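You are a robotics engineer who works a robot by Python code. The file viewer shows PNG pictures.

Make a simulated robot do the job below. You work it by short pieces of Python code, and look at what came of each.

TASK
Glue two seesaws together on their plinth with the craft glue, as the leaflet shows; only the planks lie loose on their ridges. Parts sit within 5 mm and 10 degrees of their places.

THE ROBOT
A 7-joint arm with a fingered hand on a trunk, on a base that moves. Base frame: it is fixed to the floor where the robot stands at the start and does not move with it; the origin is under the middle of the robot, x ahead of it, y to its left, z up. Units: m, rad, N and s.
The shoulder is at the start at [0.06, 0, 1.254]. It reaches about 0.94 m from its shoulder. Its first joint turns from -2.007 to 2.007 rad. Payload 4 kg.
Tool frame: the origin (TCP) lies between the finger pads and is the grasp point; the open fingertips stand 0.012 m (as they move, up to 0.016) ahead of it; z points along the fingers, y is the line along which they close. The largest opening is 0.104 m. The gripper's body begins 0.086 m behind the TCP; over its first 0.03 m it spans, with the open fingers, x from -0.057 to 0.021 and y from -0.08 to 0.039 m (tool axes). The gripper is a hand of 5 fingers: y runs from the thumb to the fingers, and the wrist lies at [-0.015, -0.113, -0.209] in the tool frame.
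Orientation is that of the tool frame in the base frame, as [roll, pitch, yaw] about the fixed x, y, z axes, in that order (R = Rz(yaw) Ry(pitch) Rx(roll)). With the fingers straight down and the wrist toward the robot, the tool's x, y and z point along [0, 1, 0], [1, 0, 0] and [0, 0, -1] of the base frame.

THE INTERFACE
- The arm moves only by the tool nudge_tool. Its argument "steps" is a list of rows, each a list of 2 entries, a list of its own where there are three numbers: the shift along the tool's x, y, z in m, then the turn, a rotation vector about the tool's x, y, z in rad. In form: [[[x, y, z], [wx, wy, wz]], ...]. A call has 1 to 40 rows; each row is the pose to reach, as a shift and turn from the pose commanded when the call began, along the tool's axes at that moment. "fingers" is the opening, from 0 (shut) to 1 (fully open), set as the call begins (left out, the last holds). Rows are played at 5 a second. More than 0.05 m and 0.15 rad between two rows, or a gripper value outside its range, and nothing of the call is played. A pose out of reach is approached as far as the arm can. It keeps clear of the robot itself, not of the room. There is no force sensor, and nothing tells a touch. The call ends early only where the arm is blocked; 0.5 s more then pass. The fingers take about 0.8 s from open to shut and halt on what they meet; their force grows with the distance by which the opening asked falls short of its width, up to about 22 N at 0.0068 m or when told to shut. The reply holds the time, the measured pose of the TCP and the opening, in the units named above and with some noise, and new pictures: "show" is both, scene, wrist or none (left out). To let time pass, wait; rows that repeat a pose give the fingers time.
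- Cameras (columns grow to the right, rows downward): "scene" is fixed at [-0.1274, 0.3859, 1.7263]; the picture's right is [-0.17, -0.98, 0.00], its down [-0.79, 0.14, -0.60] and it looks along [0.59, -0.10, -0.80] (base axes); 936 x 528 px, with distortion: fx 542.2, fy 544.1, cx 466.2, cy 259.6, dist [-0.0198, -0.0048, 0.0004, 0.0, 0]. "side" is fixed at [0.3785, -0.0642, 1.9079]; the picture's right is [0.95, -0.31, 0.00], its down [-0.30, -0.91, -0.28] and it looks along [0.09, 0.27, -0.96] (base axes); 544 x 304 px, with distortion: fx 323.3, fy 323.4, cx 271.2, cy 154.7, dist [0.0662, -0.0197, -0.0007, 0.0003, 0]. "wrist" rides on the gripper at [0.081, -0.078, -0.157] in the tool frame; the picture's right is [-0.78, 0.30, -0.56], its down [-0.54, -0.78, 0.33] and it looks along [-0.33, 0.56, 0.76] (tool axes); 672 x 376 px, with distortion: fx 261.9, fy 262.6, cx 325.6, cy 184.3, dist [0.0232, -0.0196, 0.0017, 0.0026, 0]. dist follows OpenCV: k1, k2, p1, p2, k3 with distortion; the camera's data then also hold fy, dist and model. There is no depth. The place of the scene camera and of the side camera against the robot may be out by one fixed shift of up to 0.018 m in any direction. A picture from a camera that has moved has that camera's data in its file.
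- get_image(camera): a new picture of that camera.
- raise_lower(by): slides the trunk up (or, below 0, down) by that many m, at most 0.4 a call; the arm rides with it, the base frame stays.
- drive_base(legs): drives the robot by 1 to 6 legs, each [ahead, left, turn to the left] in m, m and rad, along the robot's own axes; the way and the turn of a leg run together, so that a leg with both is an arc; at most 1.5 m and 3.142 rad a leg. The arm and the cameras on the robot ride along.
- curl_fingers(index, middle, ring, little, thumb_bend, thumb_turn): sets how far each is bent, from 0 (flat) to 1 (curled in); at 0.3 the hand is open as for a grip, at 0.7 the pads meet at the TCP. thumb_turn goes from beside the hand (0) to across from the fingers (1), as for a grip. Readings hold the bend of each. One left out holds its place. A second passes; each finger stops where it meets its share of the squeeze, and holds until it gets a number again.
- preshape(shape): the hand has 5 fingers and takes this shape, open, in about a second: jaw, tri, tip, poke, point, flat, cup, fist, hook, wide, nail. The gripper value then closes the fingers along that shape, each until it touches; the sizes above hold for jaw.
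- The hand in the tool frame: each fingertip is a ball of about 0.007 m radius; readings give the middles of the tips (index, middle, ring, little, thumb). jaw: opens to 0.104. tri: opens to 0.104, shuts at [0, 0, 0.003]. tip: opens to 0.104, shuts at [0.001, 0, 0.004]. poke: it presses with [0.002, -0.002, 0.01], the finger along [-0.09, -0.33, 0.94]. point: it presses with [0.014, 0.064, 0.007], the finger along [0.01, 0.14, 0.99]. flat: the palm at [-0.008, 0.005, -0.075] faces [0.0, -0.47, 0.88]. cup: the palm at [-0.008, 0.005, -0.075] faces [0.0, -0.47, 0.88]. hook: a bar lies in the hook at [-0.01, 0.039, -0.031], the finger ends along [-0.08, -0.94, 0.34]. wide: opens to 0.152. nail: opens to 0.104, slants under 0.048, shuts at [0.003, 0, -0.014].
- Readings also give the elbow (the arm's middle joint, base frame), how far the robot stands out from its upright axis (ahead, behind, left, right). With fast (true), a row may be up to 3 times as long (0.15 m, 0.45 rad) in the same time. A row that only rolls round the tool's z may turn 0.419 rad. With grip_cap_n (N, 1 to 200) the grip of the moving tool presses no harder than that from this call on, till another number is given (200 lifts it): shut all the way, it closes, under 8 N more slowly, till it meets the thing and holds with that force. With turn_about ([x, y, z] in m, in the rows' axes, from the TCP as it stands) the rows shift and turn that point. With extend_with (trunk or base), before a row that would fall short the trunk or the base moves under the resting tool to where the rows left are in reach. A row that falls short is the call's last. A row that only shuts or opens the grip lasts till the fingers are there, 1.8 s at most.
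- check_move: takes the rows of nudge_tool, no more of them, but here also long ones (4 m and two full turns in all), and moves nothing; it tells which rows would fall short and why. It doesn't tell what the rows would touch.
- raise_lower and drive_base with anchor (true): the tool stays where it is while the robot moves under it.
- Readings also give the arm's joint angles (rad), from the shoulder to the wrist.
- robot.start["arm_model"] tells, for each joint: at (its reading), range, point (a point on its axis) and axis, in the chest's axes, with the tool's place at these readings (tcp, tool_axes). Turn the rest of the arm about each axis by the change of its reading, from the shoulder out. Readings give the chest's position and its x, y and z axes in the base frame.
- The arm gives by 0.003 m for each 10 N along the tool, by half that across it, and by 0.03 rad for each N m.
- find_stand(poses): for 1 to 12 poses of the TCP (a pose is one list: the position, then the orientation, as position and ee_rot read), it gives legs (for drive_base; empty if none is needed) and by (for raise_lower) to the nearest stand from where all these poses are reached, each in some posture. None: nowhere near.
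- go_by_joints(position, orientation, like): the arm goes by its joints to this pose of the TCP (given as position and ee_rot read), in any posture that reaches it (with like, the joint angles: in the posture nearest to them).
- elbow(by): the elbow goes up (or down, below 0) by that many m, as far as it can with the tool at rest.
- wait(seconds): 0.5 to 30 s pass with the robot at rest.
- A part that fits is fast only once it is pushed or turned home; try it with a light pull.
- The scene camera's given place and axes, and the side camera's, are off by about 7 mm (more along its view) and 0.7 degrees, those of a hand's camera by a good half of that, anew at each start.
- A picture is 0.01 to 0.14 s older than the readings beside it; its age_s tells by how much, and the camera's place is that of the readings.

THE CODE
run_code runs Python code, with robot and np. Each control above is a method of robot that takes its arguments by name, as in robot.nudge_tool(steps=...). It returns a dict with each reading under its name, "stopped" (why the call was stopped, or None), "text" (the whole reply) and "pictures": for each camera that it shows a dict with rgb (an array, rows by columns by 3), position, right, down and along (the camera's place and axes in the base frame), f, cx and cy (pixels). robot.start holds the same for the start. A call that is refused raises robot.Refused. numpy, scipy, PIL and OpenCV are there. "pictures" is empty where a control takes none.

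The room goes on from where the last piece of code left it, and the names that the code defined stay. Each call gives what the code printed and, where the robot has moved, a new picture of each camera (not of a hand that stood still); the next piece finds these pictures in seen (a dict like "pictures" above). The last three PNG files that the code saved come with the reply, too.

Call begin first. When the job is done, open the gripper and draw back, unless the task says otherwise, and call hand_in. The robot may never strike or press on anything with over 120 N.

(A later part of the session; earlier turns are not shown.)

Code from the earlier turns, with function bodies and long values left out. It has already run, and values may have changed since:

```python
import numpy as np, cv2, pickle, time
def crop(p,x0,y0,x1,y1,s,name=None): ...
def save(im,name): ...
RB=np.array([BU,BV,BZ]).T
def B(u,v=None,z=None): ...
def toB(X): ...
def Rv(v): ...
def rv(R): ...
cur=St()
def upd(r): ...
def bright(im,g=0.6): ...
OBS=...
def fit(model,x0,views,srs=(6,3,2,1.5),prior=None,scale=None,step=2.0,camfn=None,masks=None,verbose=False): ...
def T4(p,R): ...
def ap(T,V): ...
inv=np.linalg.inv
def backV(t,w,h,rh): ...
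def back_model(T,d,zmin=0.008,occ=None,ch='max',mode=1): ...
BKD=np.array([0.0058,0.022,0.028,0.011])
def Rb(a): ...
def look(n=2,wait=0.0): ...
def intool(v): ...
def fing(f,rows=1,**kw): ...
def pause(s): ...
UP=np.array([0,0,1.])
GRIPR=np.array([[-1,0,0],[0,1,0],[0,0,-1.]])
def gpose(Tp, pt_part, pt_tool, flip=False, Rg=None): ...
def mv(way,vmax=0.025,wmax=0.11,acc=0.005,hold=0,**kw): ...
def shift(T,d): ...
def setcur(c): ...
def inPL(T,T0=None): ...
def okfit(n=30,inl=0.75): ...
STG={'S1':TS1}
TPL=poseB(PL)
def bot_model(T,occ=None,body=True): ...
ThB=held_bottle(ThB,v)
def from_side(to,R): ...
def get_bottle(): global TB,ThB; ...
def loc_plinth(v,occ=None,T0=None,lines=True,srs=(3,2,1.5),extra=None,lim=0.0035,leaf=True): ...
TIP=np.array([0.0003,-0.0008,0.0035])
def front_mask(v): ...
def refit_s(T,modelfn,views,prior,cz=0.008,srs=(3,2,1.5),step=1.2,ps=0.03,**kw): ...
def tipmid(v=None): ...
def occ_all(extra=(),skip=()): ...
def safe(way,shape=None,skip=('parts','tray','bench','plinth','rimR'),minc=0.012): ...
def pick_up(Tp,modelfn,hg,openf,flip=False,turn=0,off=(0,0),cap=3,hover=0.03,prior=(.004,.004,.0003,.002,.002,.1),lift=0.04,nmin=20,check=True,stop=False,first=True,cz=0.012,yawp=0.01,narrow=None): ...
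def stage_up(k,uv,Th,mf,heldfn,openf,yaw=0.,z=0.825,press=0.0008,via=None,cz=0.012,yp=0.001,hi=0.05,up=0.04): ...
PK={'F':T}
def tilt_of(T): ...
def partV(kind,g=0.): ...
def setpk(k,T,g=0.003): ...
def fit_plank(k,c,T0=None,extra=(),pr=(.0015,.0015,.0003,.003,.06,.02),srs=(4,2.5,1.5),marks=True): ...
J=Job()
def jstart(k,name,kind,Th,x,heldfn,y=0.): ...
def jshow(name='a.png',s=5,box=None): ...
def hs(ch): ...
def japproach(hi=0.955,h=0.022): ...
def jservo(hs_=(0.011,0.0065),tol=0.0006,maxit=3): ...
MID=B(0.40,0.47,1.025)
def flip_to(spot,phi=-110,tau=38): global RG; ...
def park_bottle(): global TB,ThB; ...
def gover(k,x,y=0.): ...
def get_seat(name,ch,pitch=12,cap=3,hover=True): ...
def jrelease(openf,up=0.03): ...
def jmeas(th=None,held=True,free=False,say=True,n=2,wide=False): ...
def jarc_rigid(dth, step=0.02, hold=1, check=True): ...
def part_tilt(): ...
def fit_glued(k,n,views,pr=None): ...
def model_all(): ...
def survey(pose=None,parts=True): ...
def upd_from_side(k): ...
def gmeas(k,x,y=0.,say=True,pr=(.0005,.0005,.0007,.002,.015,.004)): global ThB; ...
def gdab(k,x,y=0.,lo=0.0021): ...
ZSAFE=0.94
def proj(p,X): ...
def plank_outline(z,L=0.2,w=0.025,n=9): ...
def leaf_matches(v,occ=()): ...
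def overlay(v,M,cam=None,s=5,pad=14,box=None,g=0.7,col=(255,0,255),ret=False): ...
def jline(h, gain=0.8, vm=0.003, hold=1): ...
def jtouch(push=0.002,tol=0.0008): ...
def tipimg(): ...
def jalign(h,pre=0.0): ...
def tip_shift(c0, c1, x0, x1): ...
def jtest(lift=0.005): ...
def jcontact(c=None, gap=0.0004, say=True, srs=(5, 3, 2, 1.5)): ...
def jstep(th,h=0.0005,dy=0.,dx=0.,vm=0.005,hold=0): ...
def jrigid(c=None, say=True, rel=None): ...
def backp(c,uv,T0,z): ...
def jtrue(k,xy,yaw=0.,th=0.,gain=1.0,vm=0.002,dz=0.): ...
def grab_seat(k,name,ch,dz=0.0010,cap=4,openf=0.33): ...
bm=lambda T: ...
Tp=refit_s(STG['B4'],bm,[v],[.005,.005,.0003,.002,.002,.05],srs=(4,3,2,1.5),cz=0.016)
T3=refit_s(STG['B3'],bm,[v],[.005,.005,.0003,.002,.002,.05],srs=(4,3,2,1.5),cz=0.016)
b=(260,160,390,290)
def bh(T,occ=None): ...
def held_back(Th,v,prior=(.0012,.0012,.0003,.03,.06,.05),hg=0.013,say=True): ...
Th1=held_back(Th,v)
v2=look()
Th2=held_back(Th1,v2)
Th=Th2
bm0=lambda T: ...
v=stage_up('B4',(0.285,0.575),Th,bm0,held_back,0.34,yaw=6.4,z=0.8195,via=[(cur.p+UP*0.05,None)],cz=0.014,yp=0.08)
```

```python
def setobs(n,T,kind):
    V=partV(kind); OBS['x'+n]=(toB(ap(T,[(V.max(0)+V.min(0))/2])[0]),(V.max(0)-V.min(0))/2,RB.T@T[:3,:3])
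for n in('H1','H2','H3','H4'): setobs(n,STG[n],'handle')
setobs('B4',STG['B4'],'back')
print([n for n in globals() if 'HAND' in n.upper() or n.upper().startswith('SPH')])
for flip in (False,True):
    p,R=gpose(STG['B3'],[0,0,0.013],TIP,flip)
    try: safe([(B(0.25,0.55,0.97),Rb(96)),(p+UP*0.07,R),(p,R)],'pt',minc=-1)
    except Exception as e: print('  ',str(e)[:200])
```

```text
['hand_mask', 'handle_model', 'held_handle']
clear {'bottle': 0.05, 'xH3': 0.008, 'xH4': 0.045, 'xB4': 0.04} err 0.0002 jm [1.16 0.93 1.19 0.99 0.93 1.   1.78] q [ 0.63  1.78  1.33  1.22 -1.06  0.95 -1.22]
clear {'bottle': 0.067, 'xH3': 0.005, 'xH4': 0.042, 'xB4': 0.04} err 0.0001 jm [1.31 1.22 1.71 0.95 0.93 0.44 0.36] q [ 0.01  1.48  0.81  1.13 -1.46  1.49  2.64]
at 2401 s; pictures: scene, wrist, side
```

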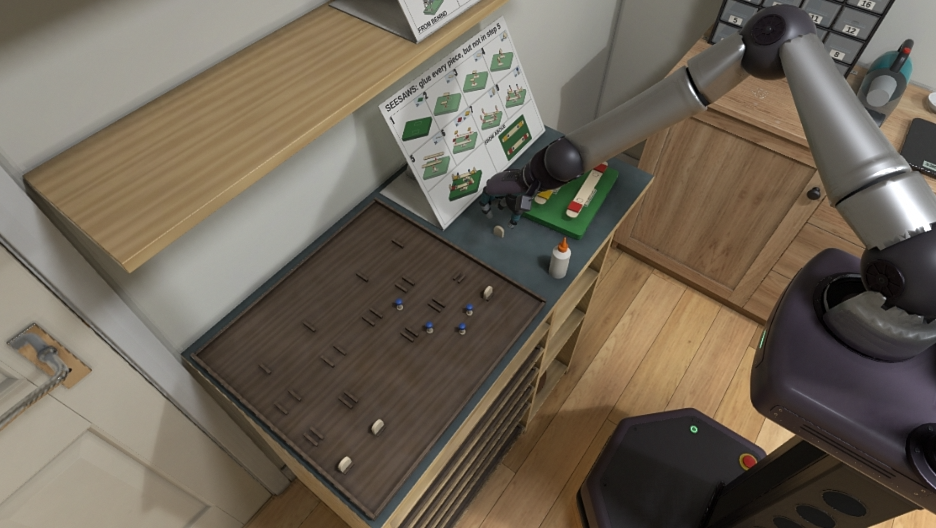

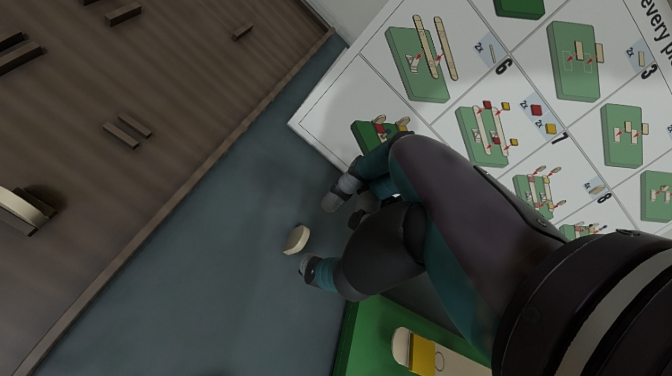

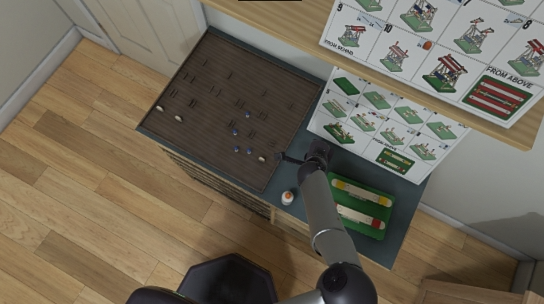

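```python
mv([(cur.p+UP*0.07,None)]); get_bottle(); save(overlay(look(),bot_model(T4(cur.p,cur.R)@ThB),s=3),'a.png'); print(cur.t)
```

```text
clear {'bench': 0.045, 'plinth': 0.068, 'bottle': 0.043} err 0.0002 jm [0.55 0.87 1.4  0.28 1.21 0.3  2.  ] q [ 1.03  1.83  0.49  2.11 -0.56 -1.69  0.52]
bottle at [0.275, 0.4229, 0.8196]
2418.3
at 2418 s; pictures: scene, wrist, side, a.png
```

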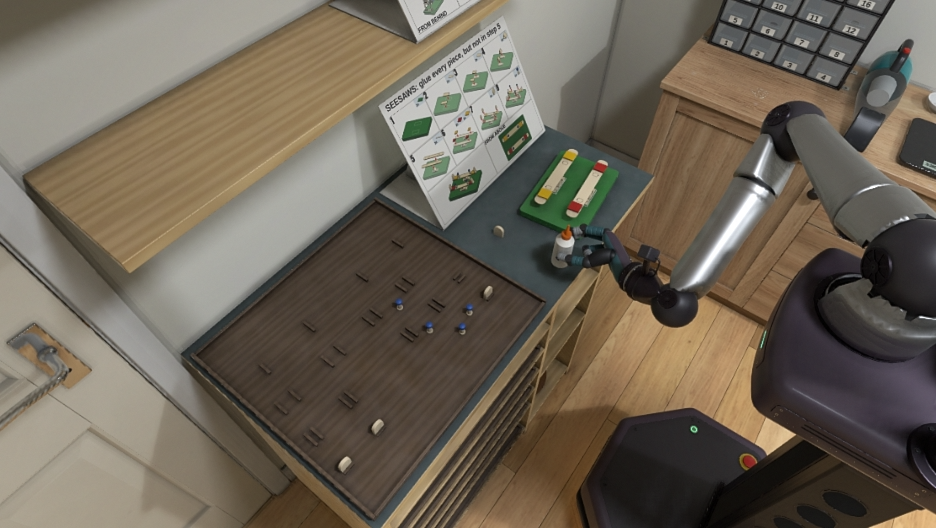

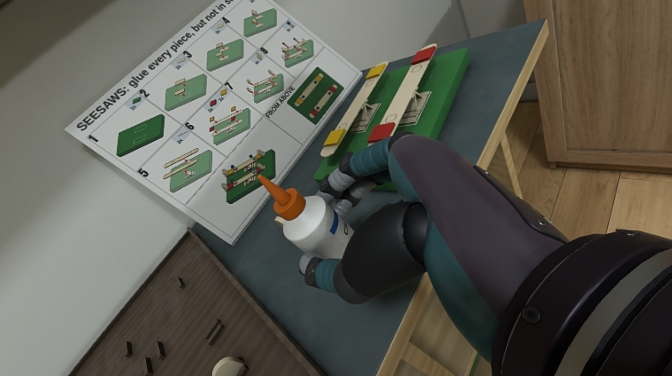

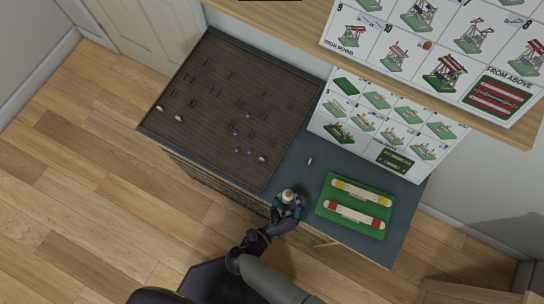

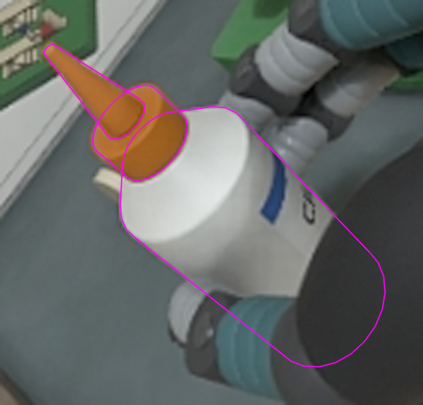

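```python
print(ZSAFE, toB(MID))
flip_to(ap(PK['N'],[[0.0892,0,0]])[0]); c=gover('N',0.0892)
save(overlay(c,model_all()+bot_model(c['T']@ThB),s=3,box=(120,40,420,300)),'a.png')
```

```text
0.94 [0.4   0.47  1.025]
clear {'bench': 0.055, 'tray': 0.079, 'rimR': 0.078} err 0.0 jm [0.94 0.95 1.77 0.38 2.43 0.38 1.53] q [ 0.54  0.98 -0.08  1.75 -0.43 -0.8  -1.47]
clear {'bench': 0.059, 'plinth': 0.039, 'sN_plank': 0.012, 'sN_R2': 0.011, 'sN_R1': 0.074, 'sF_plank': 0.033, 'sF_Y2': 0.031} err 0.0002 jm [1.42 1.29 2.48 0.9  2.43 1.11 1.49] q [ 0.53  1.19 -0.08  1.65 -0.38 -0.9  -1.52]
   t 2427.3 tip err [-1.6  0.8 33.9] by plank [-2.   0.5 34.4] (148, 1.0) (116, 51) plank [2.0, -36.2, 26.5, 0.5, -0.0, 0.0]
at 2427 s; pictures: scene, wrist, side, a.png
```

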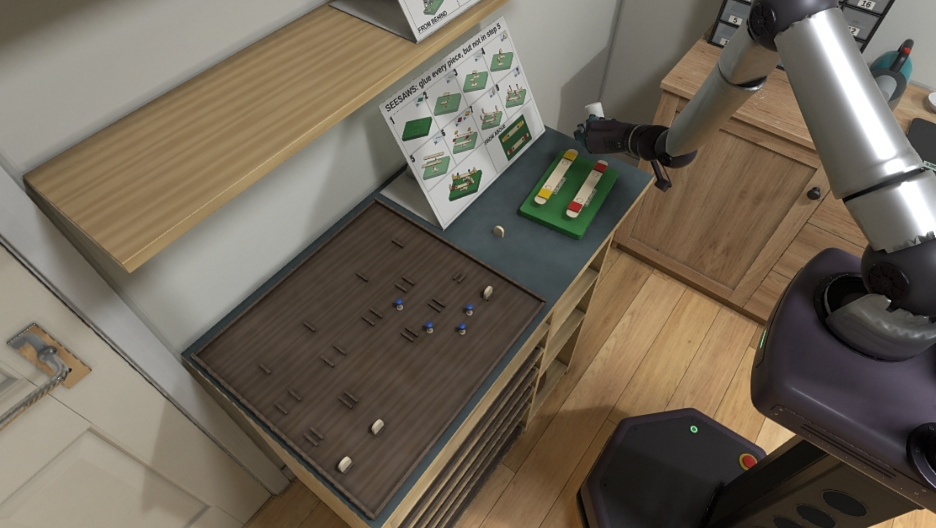

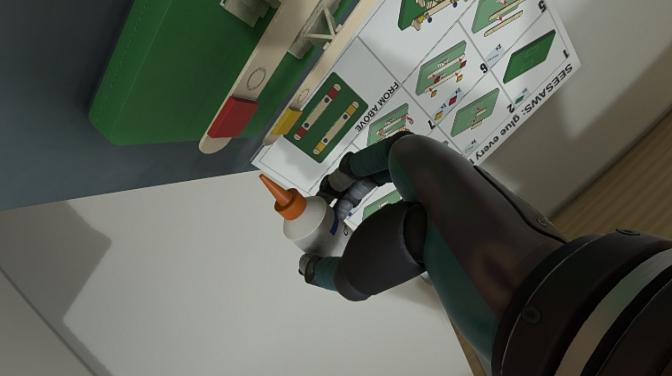

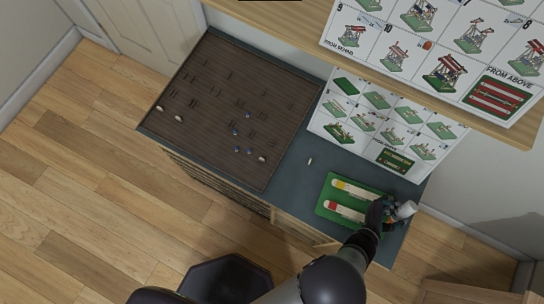

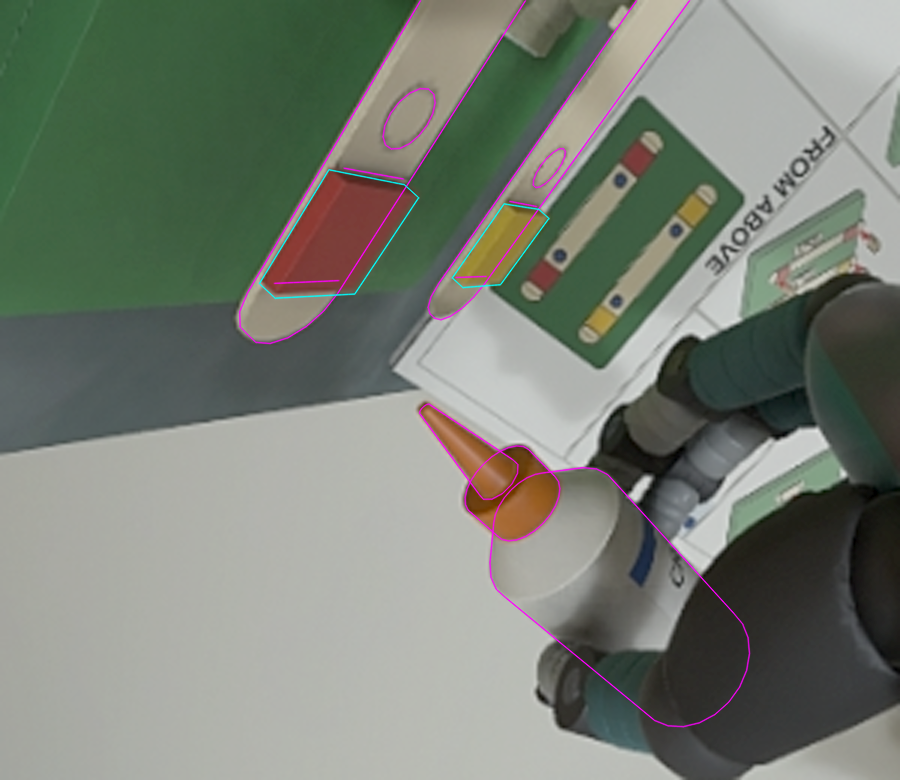

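```python
im1,t1=gdab('N',0.0895)
gover('F',0.0895); im2,t2=gdab('F',0.0895); print(t1,t2)
save(np.vstack([im1,im2]),'a.png')
```

```text
t 2428.4 tip err [ 0.4  0.4 12.4] by plank [-0.   0.2 12.6] (177, 0.99) (83, 50) plank [2.2, -36.1, 26.2, 0.4, -0.1, 0.0]
   t 2429.1 tip err [-1.  -0.2  6.2] by plank [-1.4 -0.3  6.2] (193, 0.93) (91, 51) plank [2.3, -36.1, 26.3, 0.4, -0.0, 0.1]
   t 2431.4 tip err [-1.   1.4  1.2] by plank [-1.1  1.5  1.4] (209, 0.96) (95, 50) plank [2.1, -36.3, 26.1, 0.4, 0.1, 0.1]
clear {'bench': 0.059, 'plinth': 0.038, 'sF_plank': 0.012, 'sF_Y1': 0.075, 'sF_Y2': 0.011, 'sN_plank': 0.038, 'sN_R2': 0.048, 'sN_R1': 0.07} err 0.0002 jm [1.41 1.32 2.49 0.91 2.43 1.16 1.5 ] q [ 0.46  1.25 -0.06  1.43 -0.32 -0.73 -1.5 ]
   t 2438.5 tip err [ 1.1 -1.  34.1] by plank [ 0.8 -2.1 34.4] (171, 0.99) (25, 49) plank [2.5, 39.8, 26.4, 0.2, 0.0, 0.0]
   t 2439.9 tip err [ 1.1 -1.5 13.8] by plank [ 0.5 -2.5 14.3] (198, 0.99) (31, 47) plank [2.9, 40.2, 26.1, 0.2, -0.1, 0.2]
   t 2440.9 tip err [-0.4  1.   6.2] by plank [-0.7  0.2  6.2] (210, 0.99) (47, 44) plank [2.9, 40.3, 25.8, 0.2, -0.0, 0.0]
   t 2442.1 tip err [ 0.2 -0.3  1.3] by plank [ 0.1 -1.   1.9] (221, 1.0) (87, 43) plank [2.8, 40.2, 26.1, 0.2, -0.0, 0.6]
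2431.4 2442.1
at 2444 s; pictures: scene, wrist, side, a.png
```

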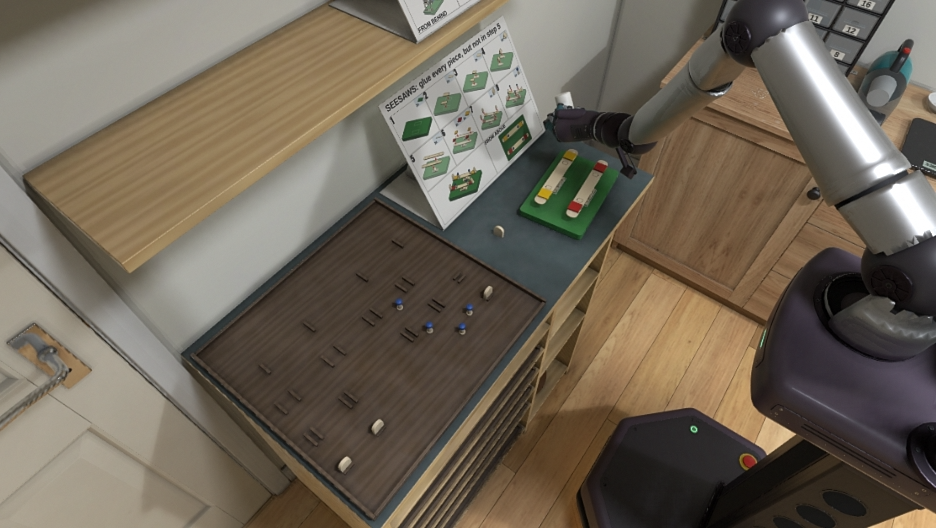

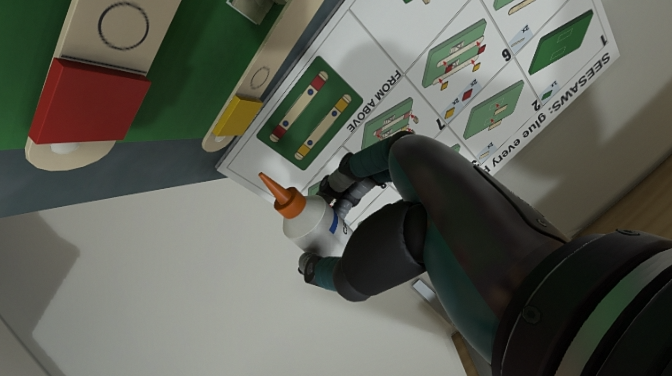

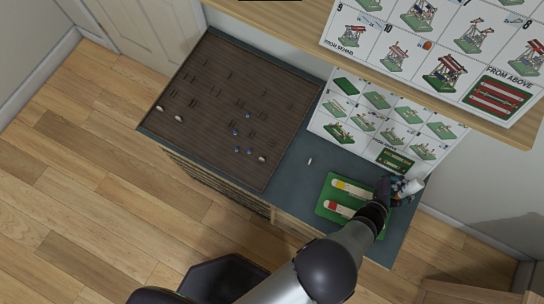

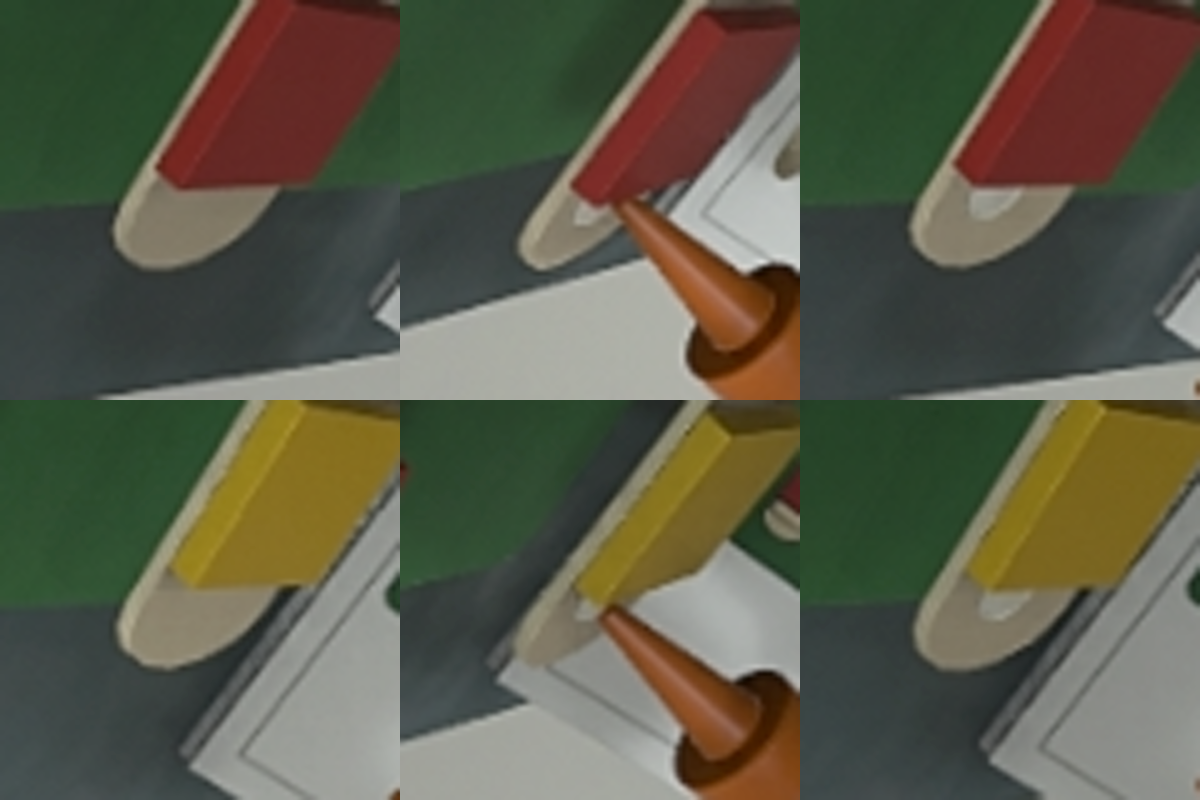

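```python
park_bottle(); from_side(B(0.28,0.57,0.97),Rb(96.4)); upd(robot.preshape(shape='tip')); fing(0.34)
def get_back(n,mf,openf=0.34,first=False):
    OBS.pop('x'+n,None)
    Th,v=pick_up(STG[n],mf,0.013,openf,first=first,nmin=12,cap=3,prior=(.004,.004,.0003,.002,.002,.04),cz=0.016)
    Th[1,3]+=0.0008; Th=held_back(Th,v); okfit(30,0.7); return Th
Th=get_back('B4',bm0); print(cur.t)
```

```text
clear {'bench': 0.015, 'tray': 0.06, 'plinth': 0.063, 'rimR': 0.059, 'sN_plank': 0.073, 'sF_plank': 0.066, 'sF_Y2': 0.062} err 0.0 jm [0.94 0.87 1.79 0.4  2.43 0.38 1.52] q [ 0.98  1.84  0.67  2.07 -0.44 -1.61  0.38]
parked [0.2766, 0.4236, 0.8201, 0.0, -1.0, -0.0] 188 0.93 t 2456.9
clear {'bench': 0.066, 'bottle': 0.041} err 0.0001 jm [0.56 0.96 1.39 0.27 1.32 0.36 2.07] q [ 0.62  1.05  0.74  1.57 -1.54  0.33  0.93]
clear {'leaflet': 0.078, 'bottle': 0.063, 'sF_plank': 0.07} err 0.0002 jm [1.52 1.28 2.11 1.08 1.44 1.79 1.88] q [ 0.08  1.14 -0.08  1.45 -1.14 -0.21  0.98]
hover [0.2856, 0.5743, 0.8195, 7.2, -0.0, -0.1] 46 0.14 0.0343
low [ -1.1   0.8 -13.9]
at [ 0.3  0.6 -0. ]
w 0.0174 0.0171 [[0.1, 13.9, 4.4], [0.5, -19.8, 2.6]]
held foot [-0.6 -2.9 16.6] mid [-0.7 -2.9  3.6] [ 0.   0.3 -0.3] 65 0.1 0.89 s -0.004 tips [ 0.3 -3.   3.5]
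2476.3
at 2476 s; pictures: scene, wrist, side
```

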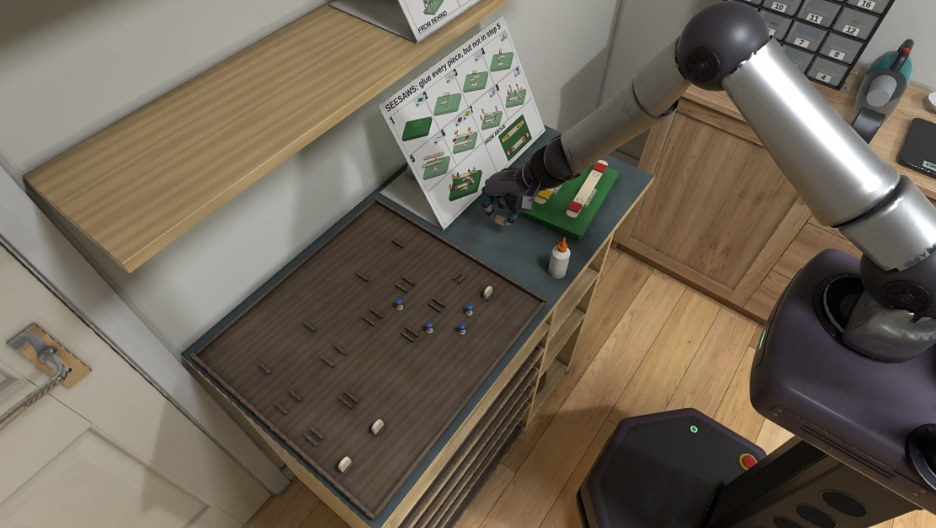

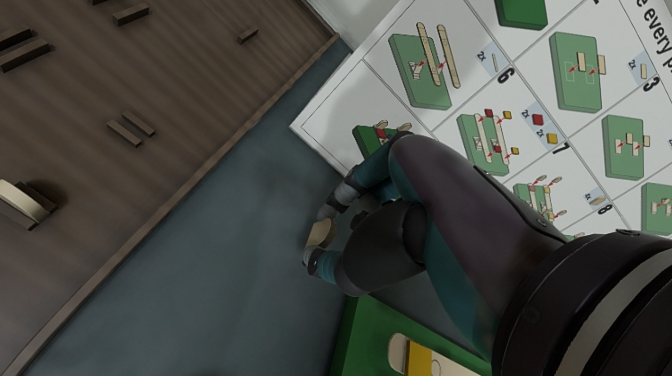

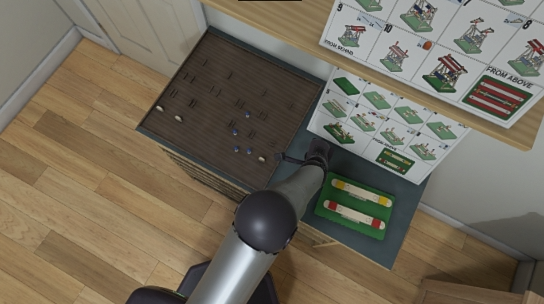

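```python
jstart('N','B4','back',Th,0.0884,held_back); J.th=0.0
japproach(0.955,h=0.022); jservo(hs_=(0.012,0.007),maxit=2); jshow(s=6,box=(250,160,390,290))
```

```text
clear {'sF_plank': 0.042, 'sF_Y1': 0.072, 'sF_Y2': 0.04} err 0.0001 jm [0.63 1.27 1.46 1.09 1.42 1.47 1.96] q [ 1.3   1.44  1.06  1.35 -1.09  0.48 -0.33]
held foot [-0.3 -2.4 16.6] mid [-0.4 -2.5  3.6] [ 0.5  0.3 -1.2] 74 0.09 0.89 s -0.002 tips [-0.2 -1.9  3.4]
   t 2482.7 plank [1.8, -36.5, 26.6, 0.5, 0.1, -0.4] (256, 0.95) part err [1.6, 2.7, 20.9, -1.1, 0.3, 0.5]
held foot [-0.4 -2.4 16.6] mid [-0.4 -2.5  3.6] [ 0.6  0.3 -1.3] 73 0.11 0.93 s -0.002 tips [-0.2 -1.9  3.4]
   t 2483.7 plank [1.4, -36.6, 26.3, 0.4, 0.1, -0.3] (255, 0.96) part err [-1.5, -1.0, 12.4, -0.1, -0.1, 0.0]
held foot [-0.7 -2.2 16.6] mid [-0.8 -2.2  3.6] [-0.1  0.5  0.9] 63 0.17 0.94 s -0.001 tips [ 0.1 -1.9  3.4]
   t 2484.6 plank [1.6, -36.5, 26.3, 0.5, 0.1, -0.1] (265, 0.95) part err [0.0, 0.1, 6.7, 2.0, -0.7, 0.0]
at 2485 s; pictures: scene, wrist, side, a.png
```

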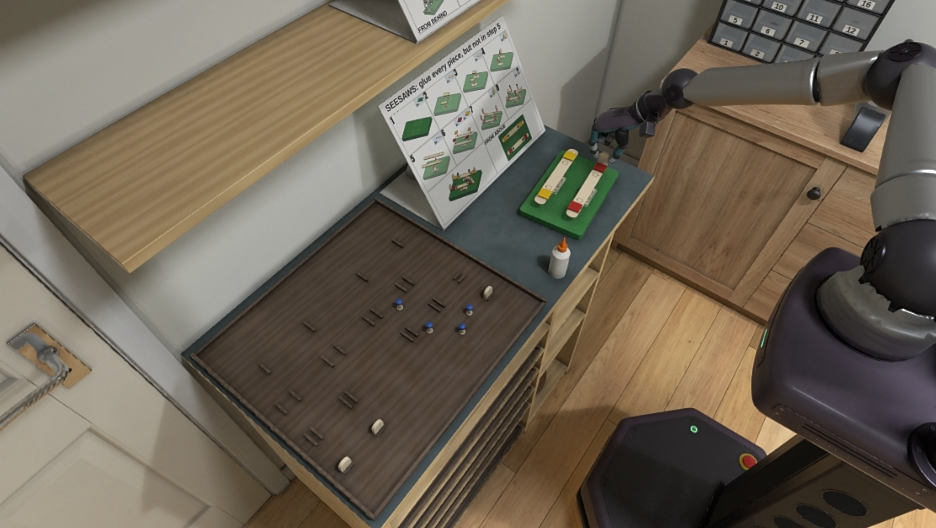

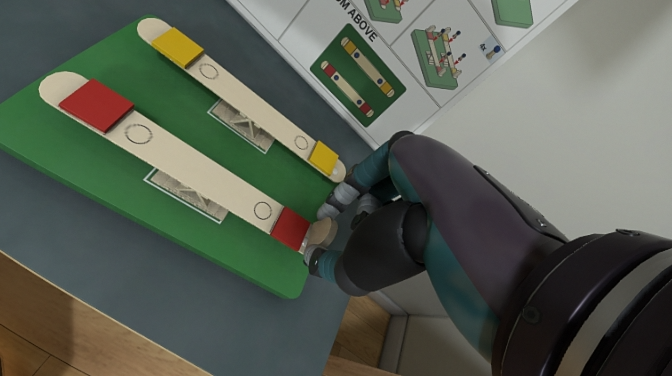

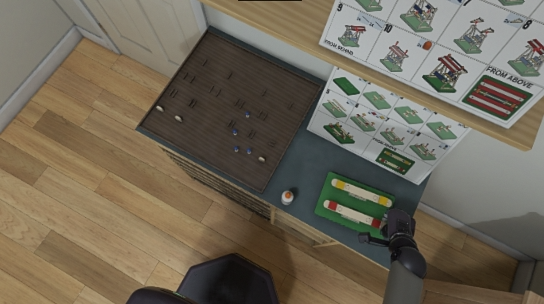

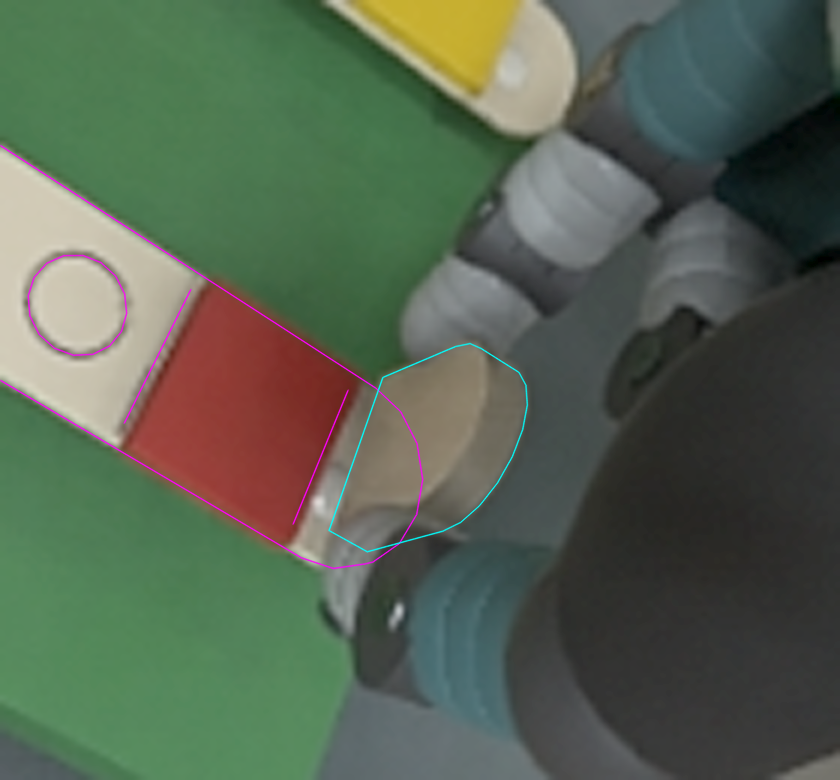

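```python
Tref=J.Th.copy(); Tref[:3,:3]=GRIPR@Rv(np.radians([0.5,0.3,-0.8])); Tref[:3,3]=[-0.0004,-0.0024,0.0166]
def held_tight(Tref):
    def f(Th,v): return held_back(Tref,v,prior=(.0006,.0006,.0002,.012,.03,.012))
    return f
J.heldfn=held_tight(Tref); J.Th=Tref.copy()
jtouch(push=0.0015); jshow(s=6,box=(250,160,390,290))
```

```text
held foot [-0.6 -2.1 16.6] mid [-0.7 -2.3  3.6] [ 0.6  0.4 -0.7] 76 0.21 0.92 s 0.000 tips [ 0.6 -2.2  3.4]
   t 2485.4 plank [1.9, -36.4, 26.4, 0.6, 0.1, 0.1] (269, 0.94) part err [0.8, -0.4, 3.5, 0.4, -0.0, -0.4]
held foot [-0.7 -2.2 16.6] mid [-0.5 -2.3  3.6] [ 0.6 -1.  -1.1] 68 0.28 0.93 s -0.007 tips [ 0.8 -2.   3. ]
   t 2485.8 plank [1.8, -36.4, 26.3, 0.5, 0.1, -0.0] (275, 0.94) part err [0.6, -0.3, 3.0, 0.1, -0.0, -1.8]
held foot [ 0.5 -3.1 16.6] mid [-0.1 -3.   3.7] [-0.2  2.4 -1. ] 71 0.24 0.86 s 0.001 tips [ 0.8 -2.   3. ]
   t 2486.7 plank [2.2, -37.4, 26.4, 1.5, 0.2, 1.0] (313, 0.95) part err [-1.1, -1.4, -0.1, -0.8, -0.9, 0.6]
at 2488 s; pictures: scene, wrist, side, a.png
```

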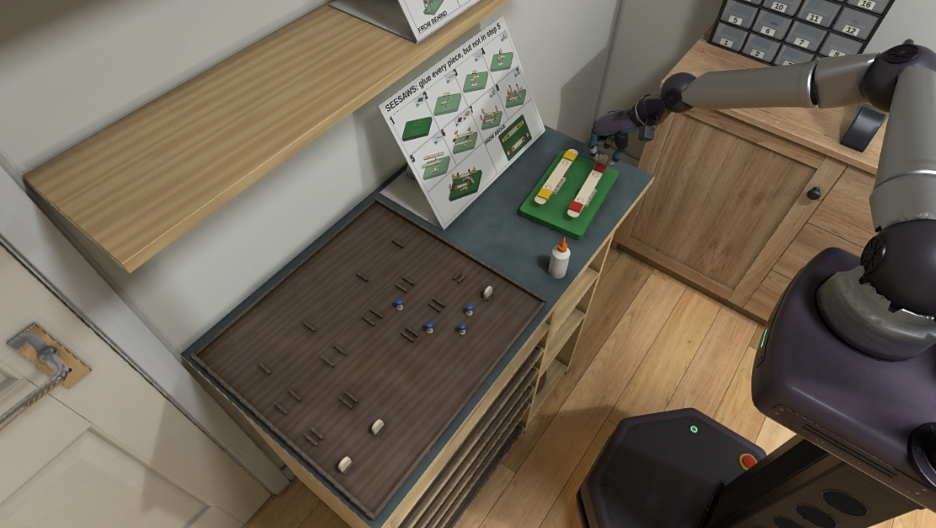

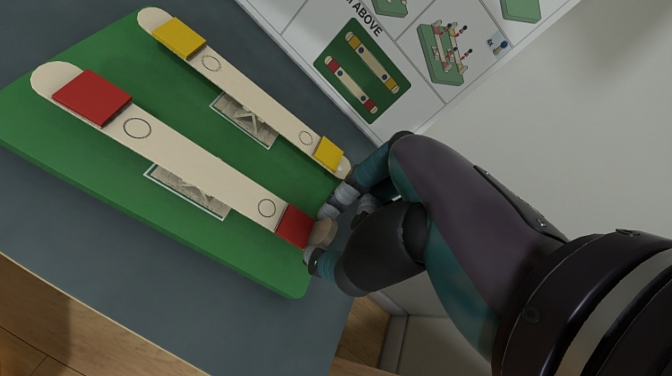

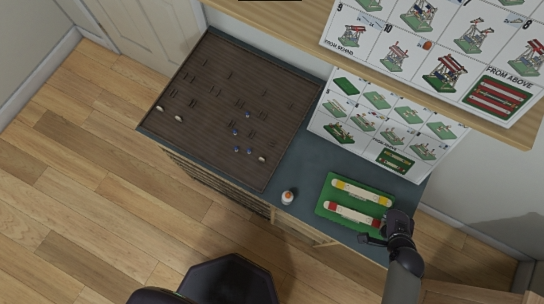

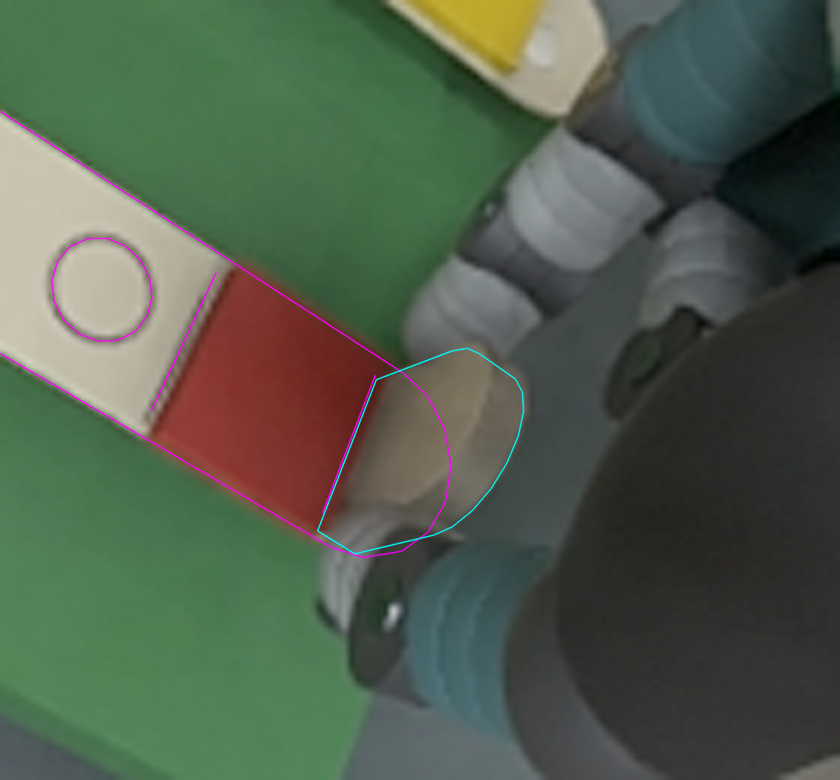

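```python
def bh_top(T,zmin=0.008): 
    V=backV(*BKD); return [dict(V=ap(T,V),idx='hull',ch='max',mode=0,thr=3,keep=lambda i,j:max(V[i,2],V[j,2])>zmin)]
def held_top(Tref,hg=0.013):
    def f(Th,v):
        Tc=refit_s(shift(Tref,[0,0,hg]),lambda T:bh_top(shift(T,[0,0,-hg])),[intool(v)],(.0007,.0007,.0001,.008,.015,.008),cz=0.003,masks=[front_mask(v)],ps=0.004,step=0.7,srs=(2.5,1.5)); Th=shift(Tc,[0,0,-hg])
        print('held foot',np.round(Th[:3,3]*1000,1),np.round(np.degrees(rv((GRIPR.T@Th[:3,:3]))),1),fit.n,round(fit.med,2),round(fit.inl,2),'tips',np.round(tipmid(v)*1000,1)); return Th
    return f
J.heldfn=held_top(Tref); jmeas(); jshow(s=6,box=(250,160,390,290))
```

```text
held foot [-0.8 -2.1 16.6] [ 0.5  0.1 -1. ] 45 0.17 0.91 tips [ 0.8 -2.   3. ]
   t 2486.7 plank [2.2, -37.5, 26.4, 1.5, 0.2, 0.9] (313, 0.95) part err [0.1, -0.4, -0.2, -0.7, -0.1, -1.6]
at 2491 s; pictures: a.png
```

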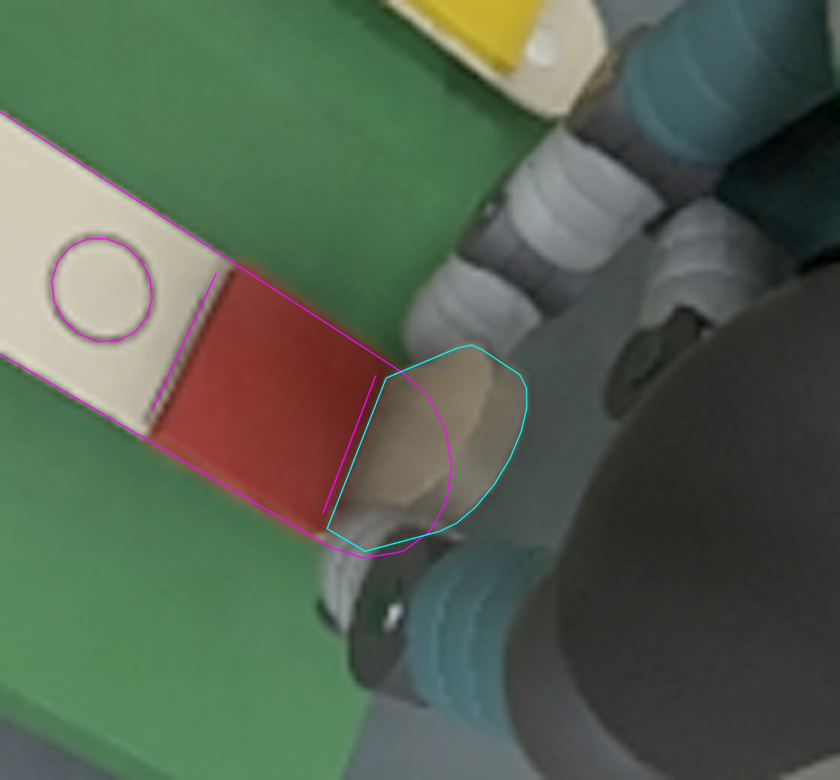

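```python
pause(2); jmeas(); c0=J.c; tip_shift.T=PK['N'].copy()
th=J.th; jarc_rigid(0.10,step=0.025,hold=0); jmeas(th=th+0.10,wide=True); print(tip_shift(c0,J.c,0.036,0.056))
jshow(s=6,box=(250,160,390,290))
```

```text
held foot [-0.6 -2.1 16.6] [ 0.5  0.  -1.1] 47 0.22 0.94 tips [-0.1 -2.   3.1]
   t 2495.8 plank [2.1, -37.0, 26.3, 1.2, 0.1, 1.0] (307, 0.95) part err [0.0, -0.4, 0.0, -0.6, -0.1, -1.7]
clear {'sF_plank': 0.024, 'sF_Y2': 0.023} err 0.0 jm [0.65 1.13 1.45 1.2  1.8  1.44 2.52] q [ 1.31  1.57  1.12  1.24 -1.02  0.57 -0.48]
held foot [-0.9 -2.  16.6] [ 0.4  0.1 -0.9] 46 0.23 0.7 tips [-0.1 -2.   3.1]
   t 2499.6 plank [1.6, -36.5, 26.4, 0.6, 0.1, 6.7] (277, 0.95) part err [0.1, -0.1, -0.3, 0.2, -0.3, -1.6]
[ 0.9  -0.13  0.99]
at 2501 s; pictures: scene, wrist, side, a.png
```

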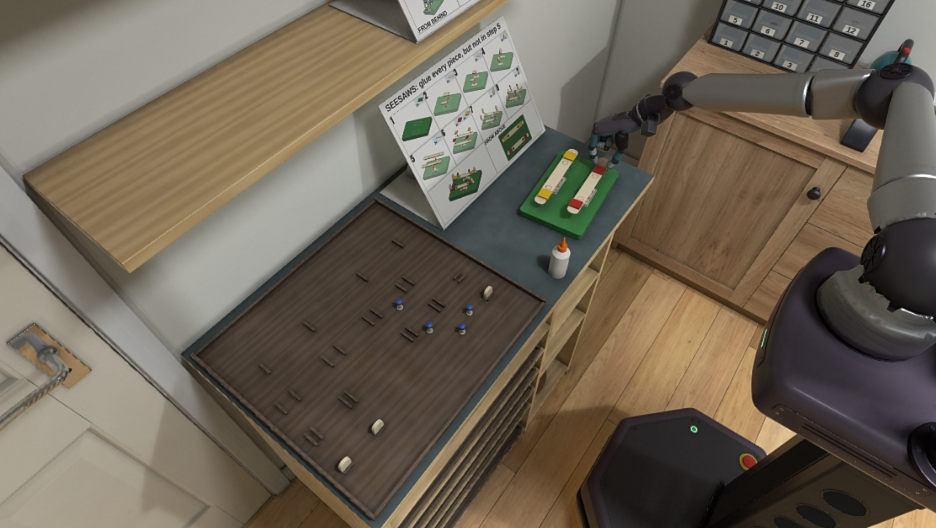

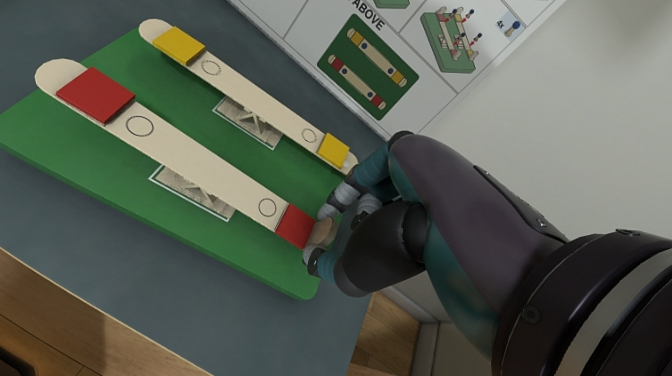

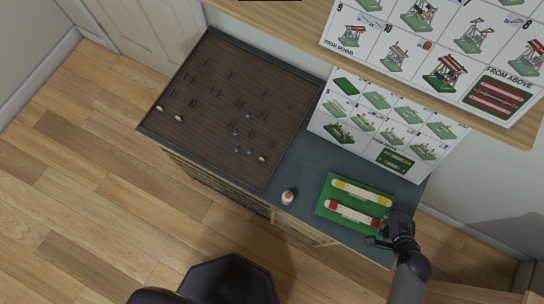

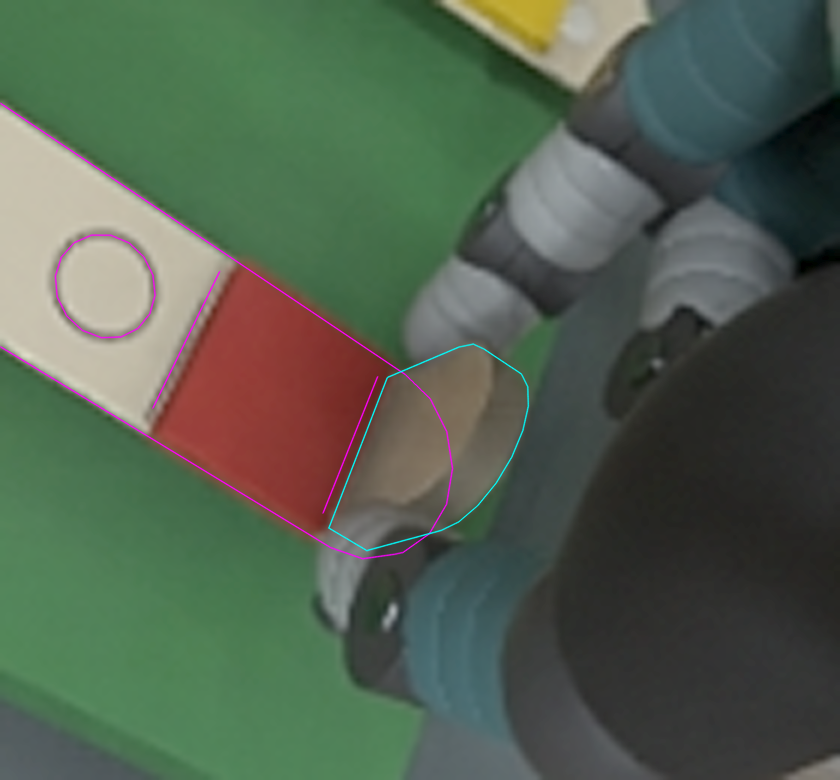

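```python
th=J.th; jarc_rigid(np.radians(12.8)-th,step=0.025,hold=0); jmeas(th=np.radians(12.8),wide=True)
n=PK['N'][:3,2]; d=(np.radians(13.7)-J.th)*0.088+0.0008; mv([(cur.p-n*d,None,0.002)],hold=2); print(np.round(cur.dev*1000,1)); pause(5); jmeas(th=np.radians(13.7))
jshow(s=6,box=(250,160,390,290))
```

```text
clear {'sF_plank': 0.02, 'sF_Y2': 0.02} err 0.0 jm [0.65 1.05 1.38 1.1  1.88 1.33 2.42] q [ 1.31  1.65  1.19  1.14 -0.94  0.68 -0.58]
held foot [-0.4 -2.8 16.6] [ 0.6  0.9 -0.6] 46 0.22 0.7 tips [ 0.4 -2.3  3. ]
   t 2505.2 plank [2.0, -37.7, 27.9, 2.2, 0.9, 14.9] (324, 0.96) part err [-0.3, -1.8, 1.8, -1.1, -0.5, -2.9]
[ 1.2 -1.8 -0.1]
held foot [-0.4 -2.7 16.6] [ 0.6  0.6 -0.8] 46 0.22 0.7 tips [ 0.2 -2.5  3.4]
   t 2513.4 plank [1.9, -37.0, 27.8, 1.7, 0.7, 13.8] (311, 0.94) part err [-0.4, -1.6, 1.3, -0.8, -0.5, -2.3]
at 2515 s; pictures: scene, wrist, side, a.png
```

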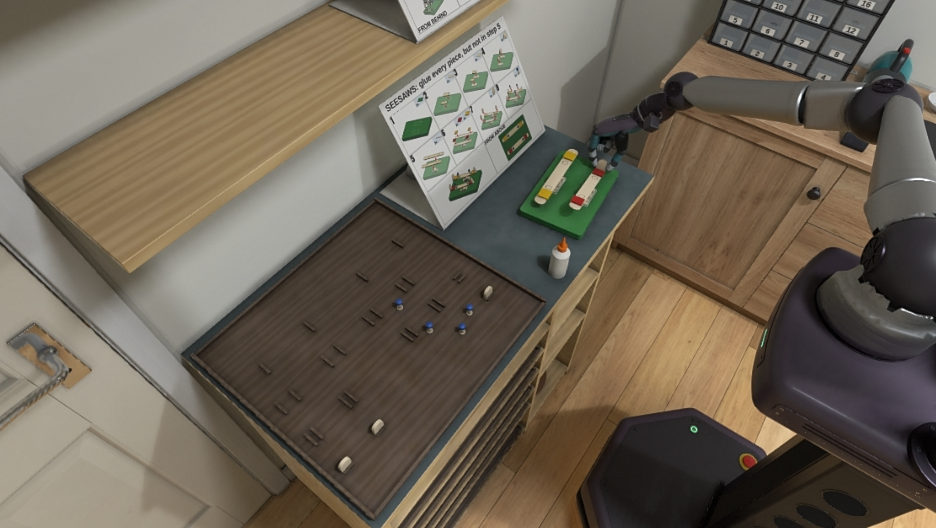

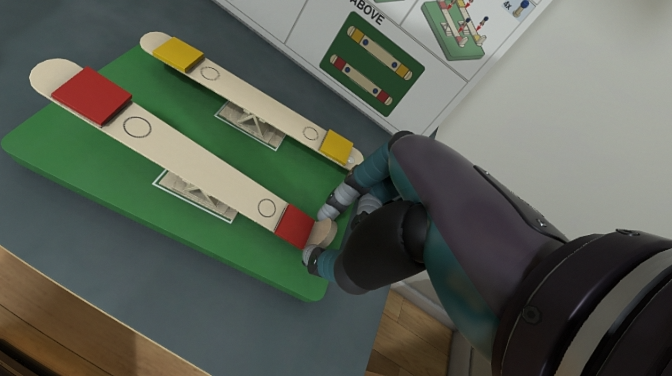

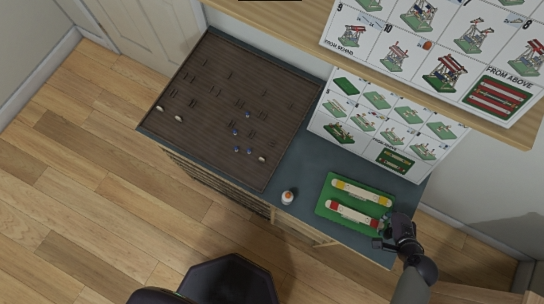

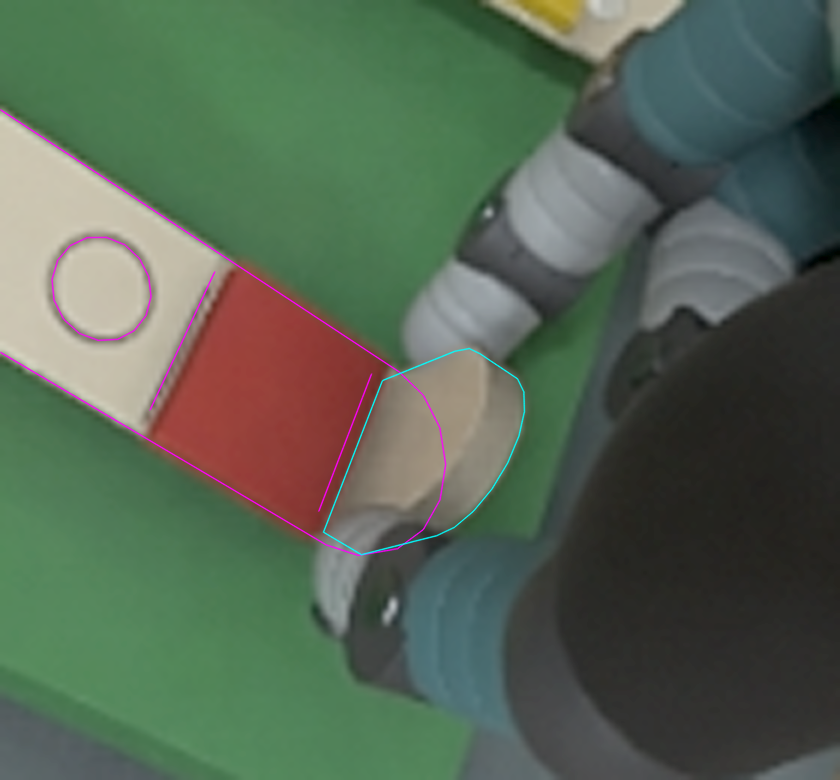

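```python
def jfree(c=None,say=True):
    c=c or J.c; hull=ap(c['T']@J.Th,partV(J.kind,0.0015))
    T=fit_plank(J.k,c,PK[J.k],extra=[hull],pr=(.003,.003,.003,.02,.06,.03),srs=(4,2.5,1.5)); setpk(J.k,T); J.th=tilt_of(T); J.e=inv(T@J.rel)@c['T']@J.Th; J.err=inPL(c['T']@J.Th,T@J.rel)
    if say: print('   free: plank',inPL(T),fit.n,round(fit.inl,2),'err',J.err,'tip z',np.round(ap(inv(TPL)@T,[[0.1*J.s,0,-0.002]])[0][2]*1000,1))
jfree()
```

```text
free: plank [1.9, -37.2, 28.0, 1.4, 2.0, 13.5] 281 0.95 err [-0.3, -1.1, 0.7, -0.6, -1.9, -2.0] tip z 2.7
at 2515 s; pictures: none, as the robot has not moved
```

```python
mv([(cur.p-UP*0.0025,Rv(UP*np.radians(-0.6))@cur.R,0.002)],hold=2); jmeas(); jfree()
pause(1.0); v=jrelease(0.36); c=loc_plinth(v,occ=occ_all()); setcur(c)
T=fit_plank('N',c,pr=(.003,.003,.0005,.003,.06,.04),srs=(6,4,2.5,1.5)); print(inPL(T),fit.n,round(fit.inl,2),cur.t); setpk('N',T)
save(overlay(c,model_all(),s=3),'a.png')
```

```text
held foot [-0.4 -2.5 16.6] [ 0.6  1.  -0.7] 46 0.15 0.8 tips [ 0.2 -2.5  3.4]
   t 2518.3 plank [2.5, -36.3, 27.0, 0.8, 0.4, 14.5] (287, 0.94) part err [-0.0, -1.0, 0.3, -0.4, -0.3, -2.6]
   free: plank [2.4, -36.2, 26.7, 0.6, 1.6, 14.5] 287 0.94 err [0.1, -1.0, 0.6, -0.3, -1.5, -2.6] tip z -0.3
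[2.9, -36.2, 26.5, 0.4, 1.5, 14.1] 246 0.96 2524.9
at 2525 s; pictures: scene, wrist, side, a.png
```

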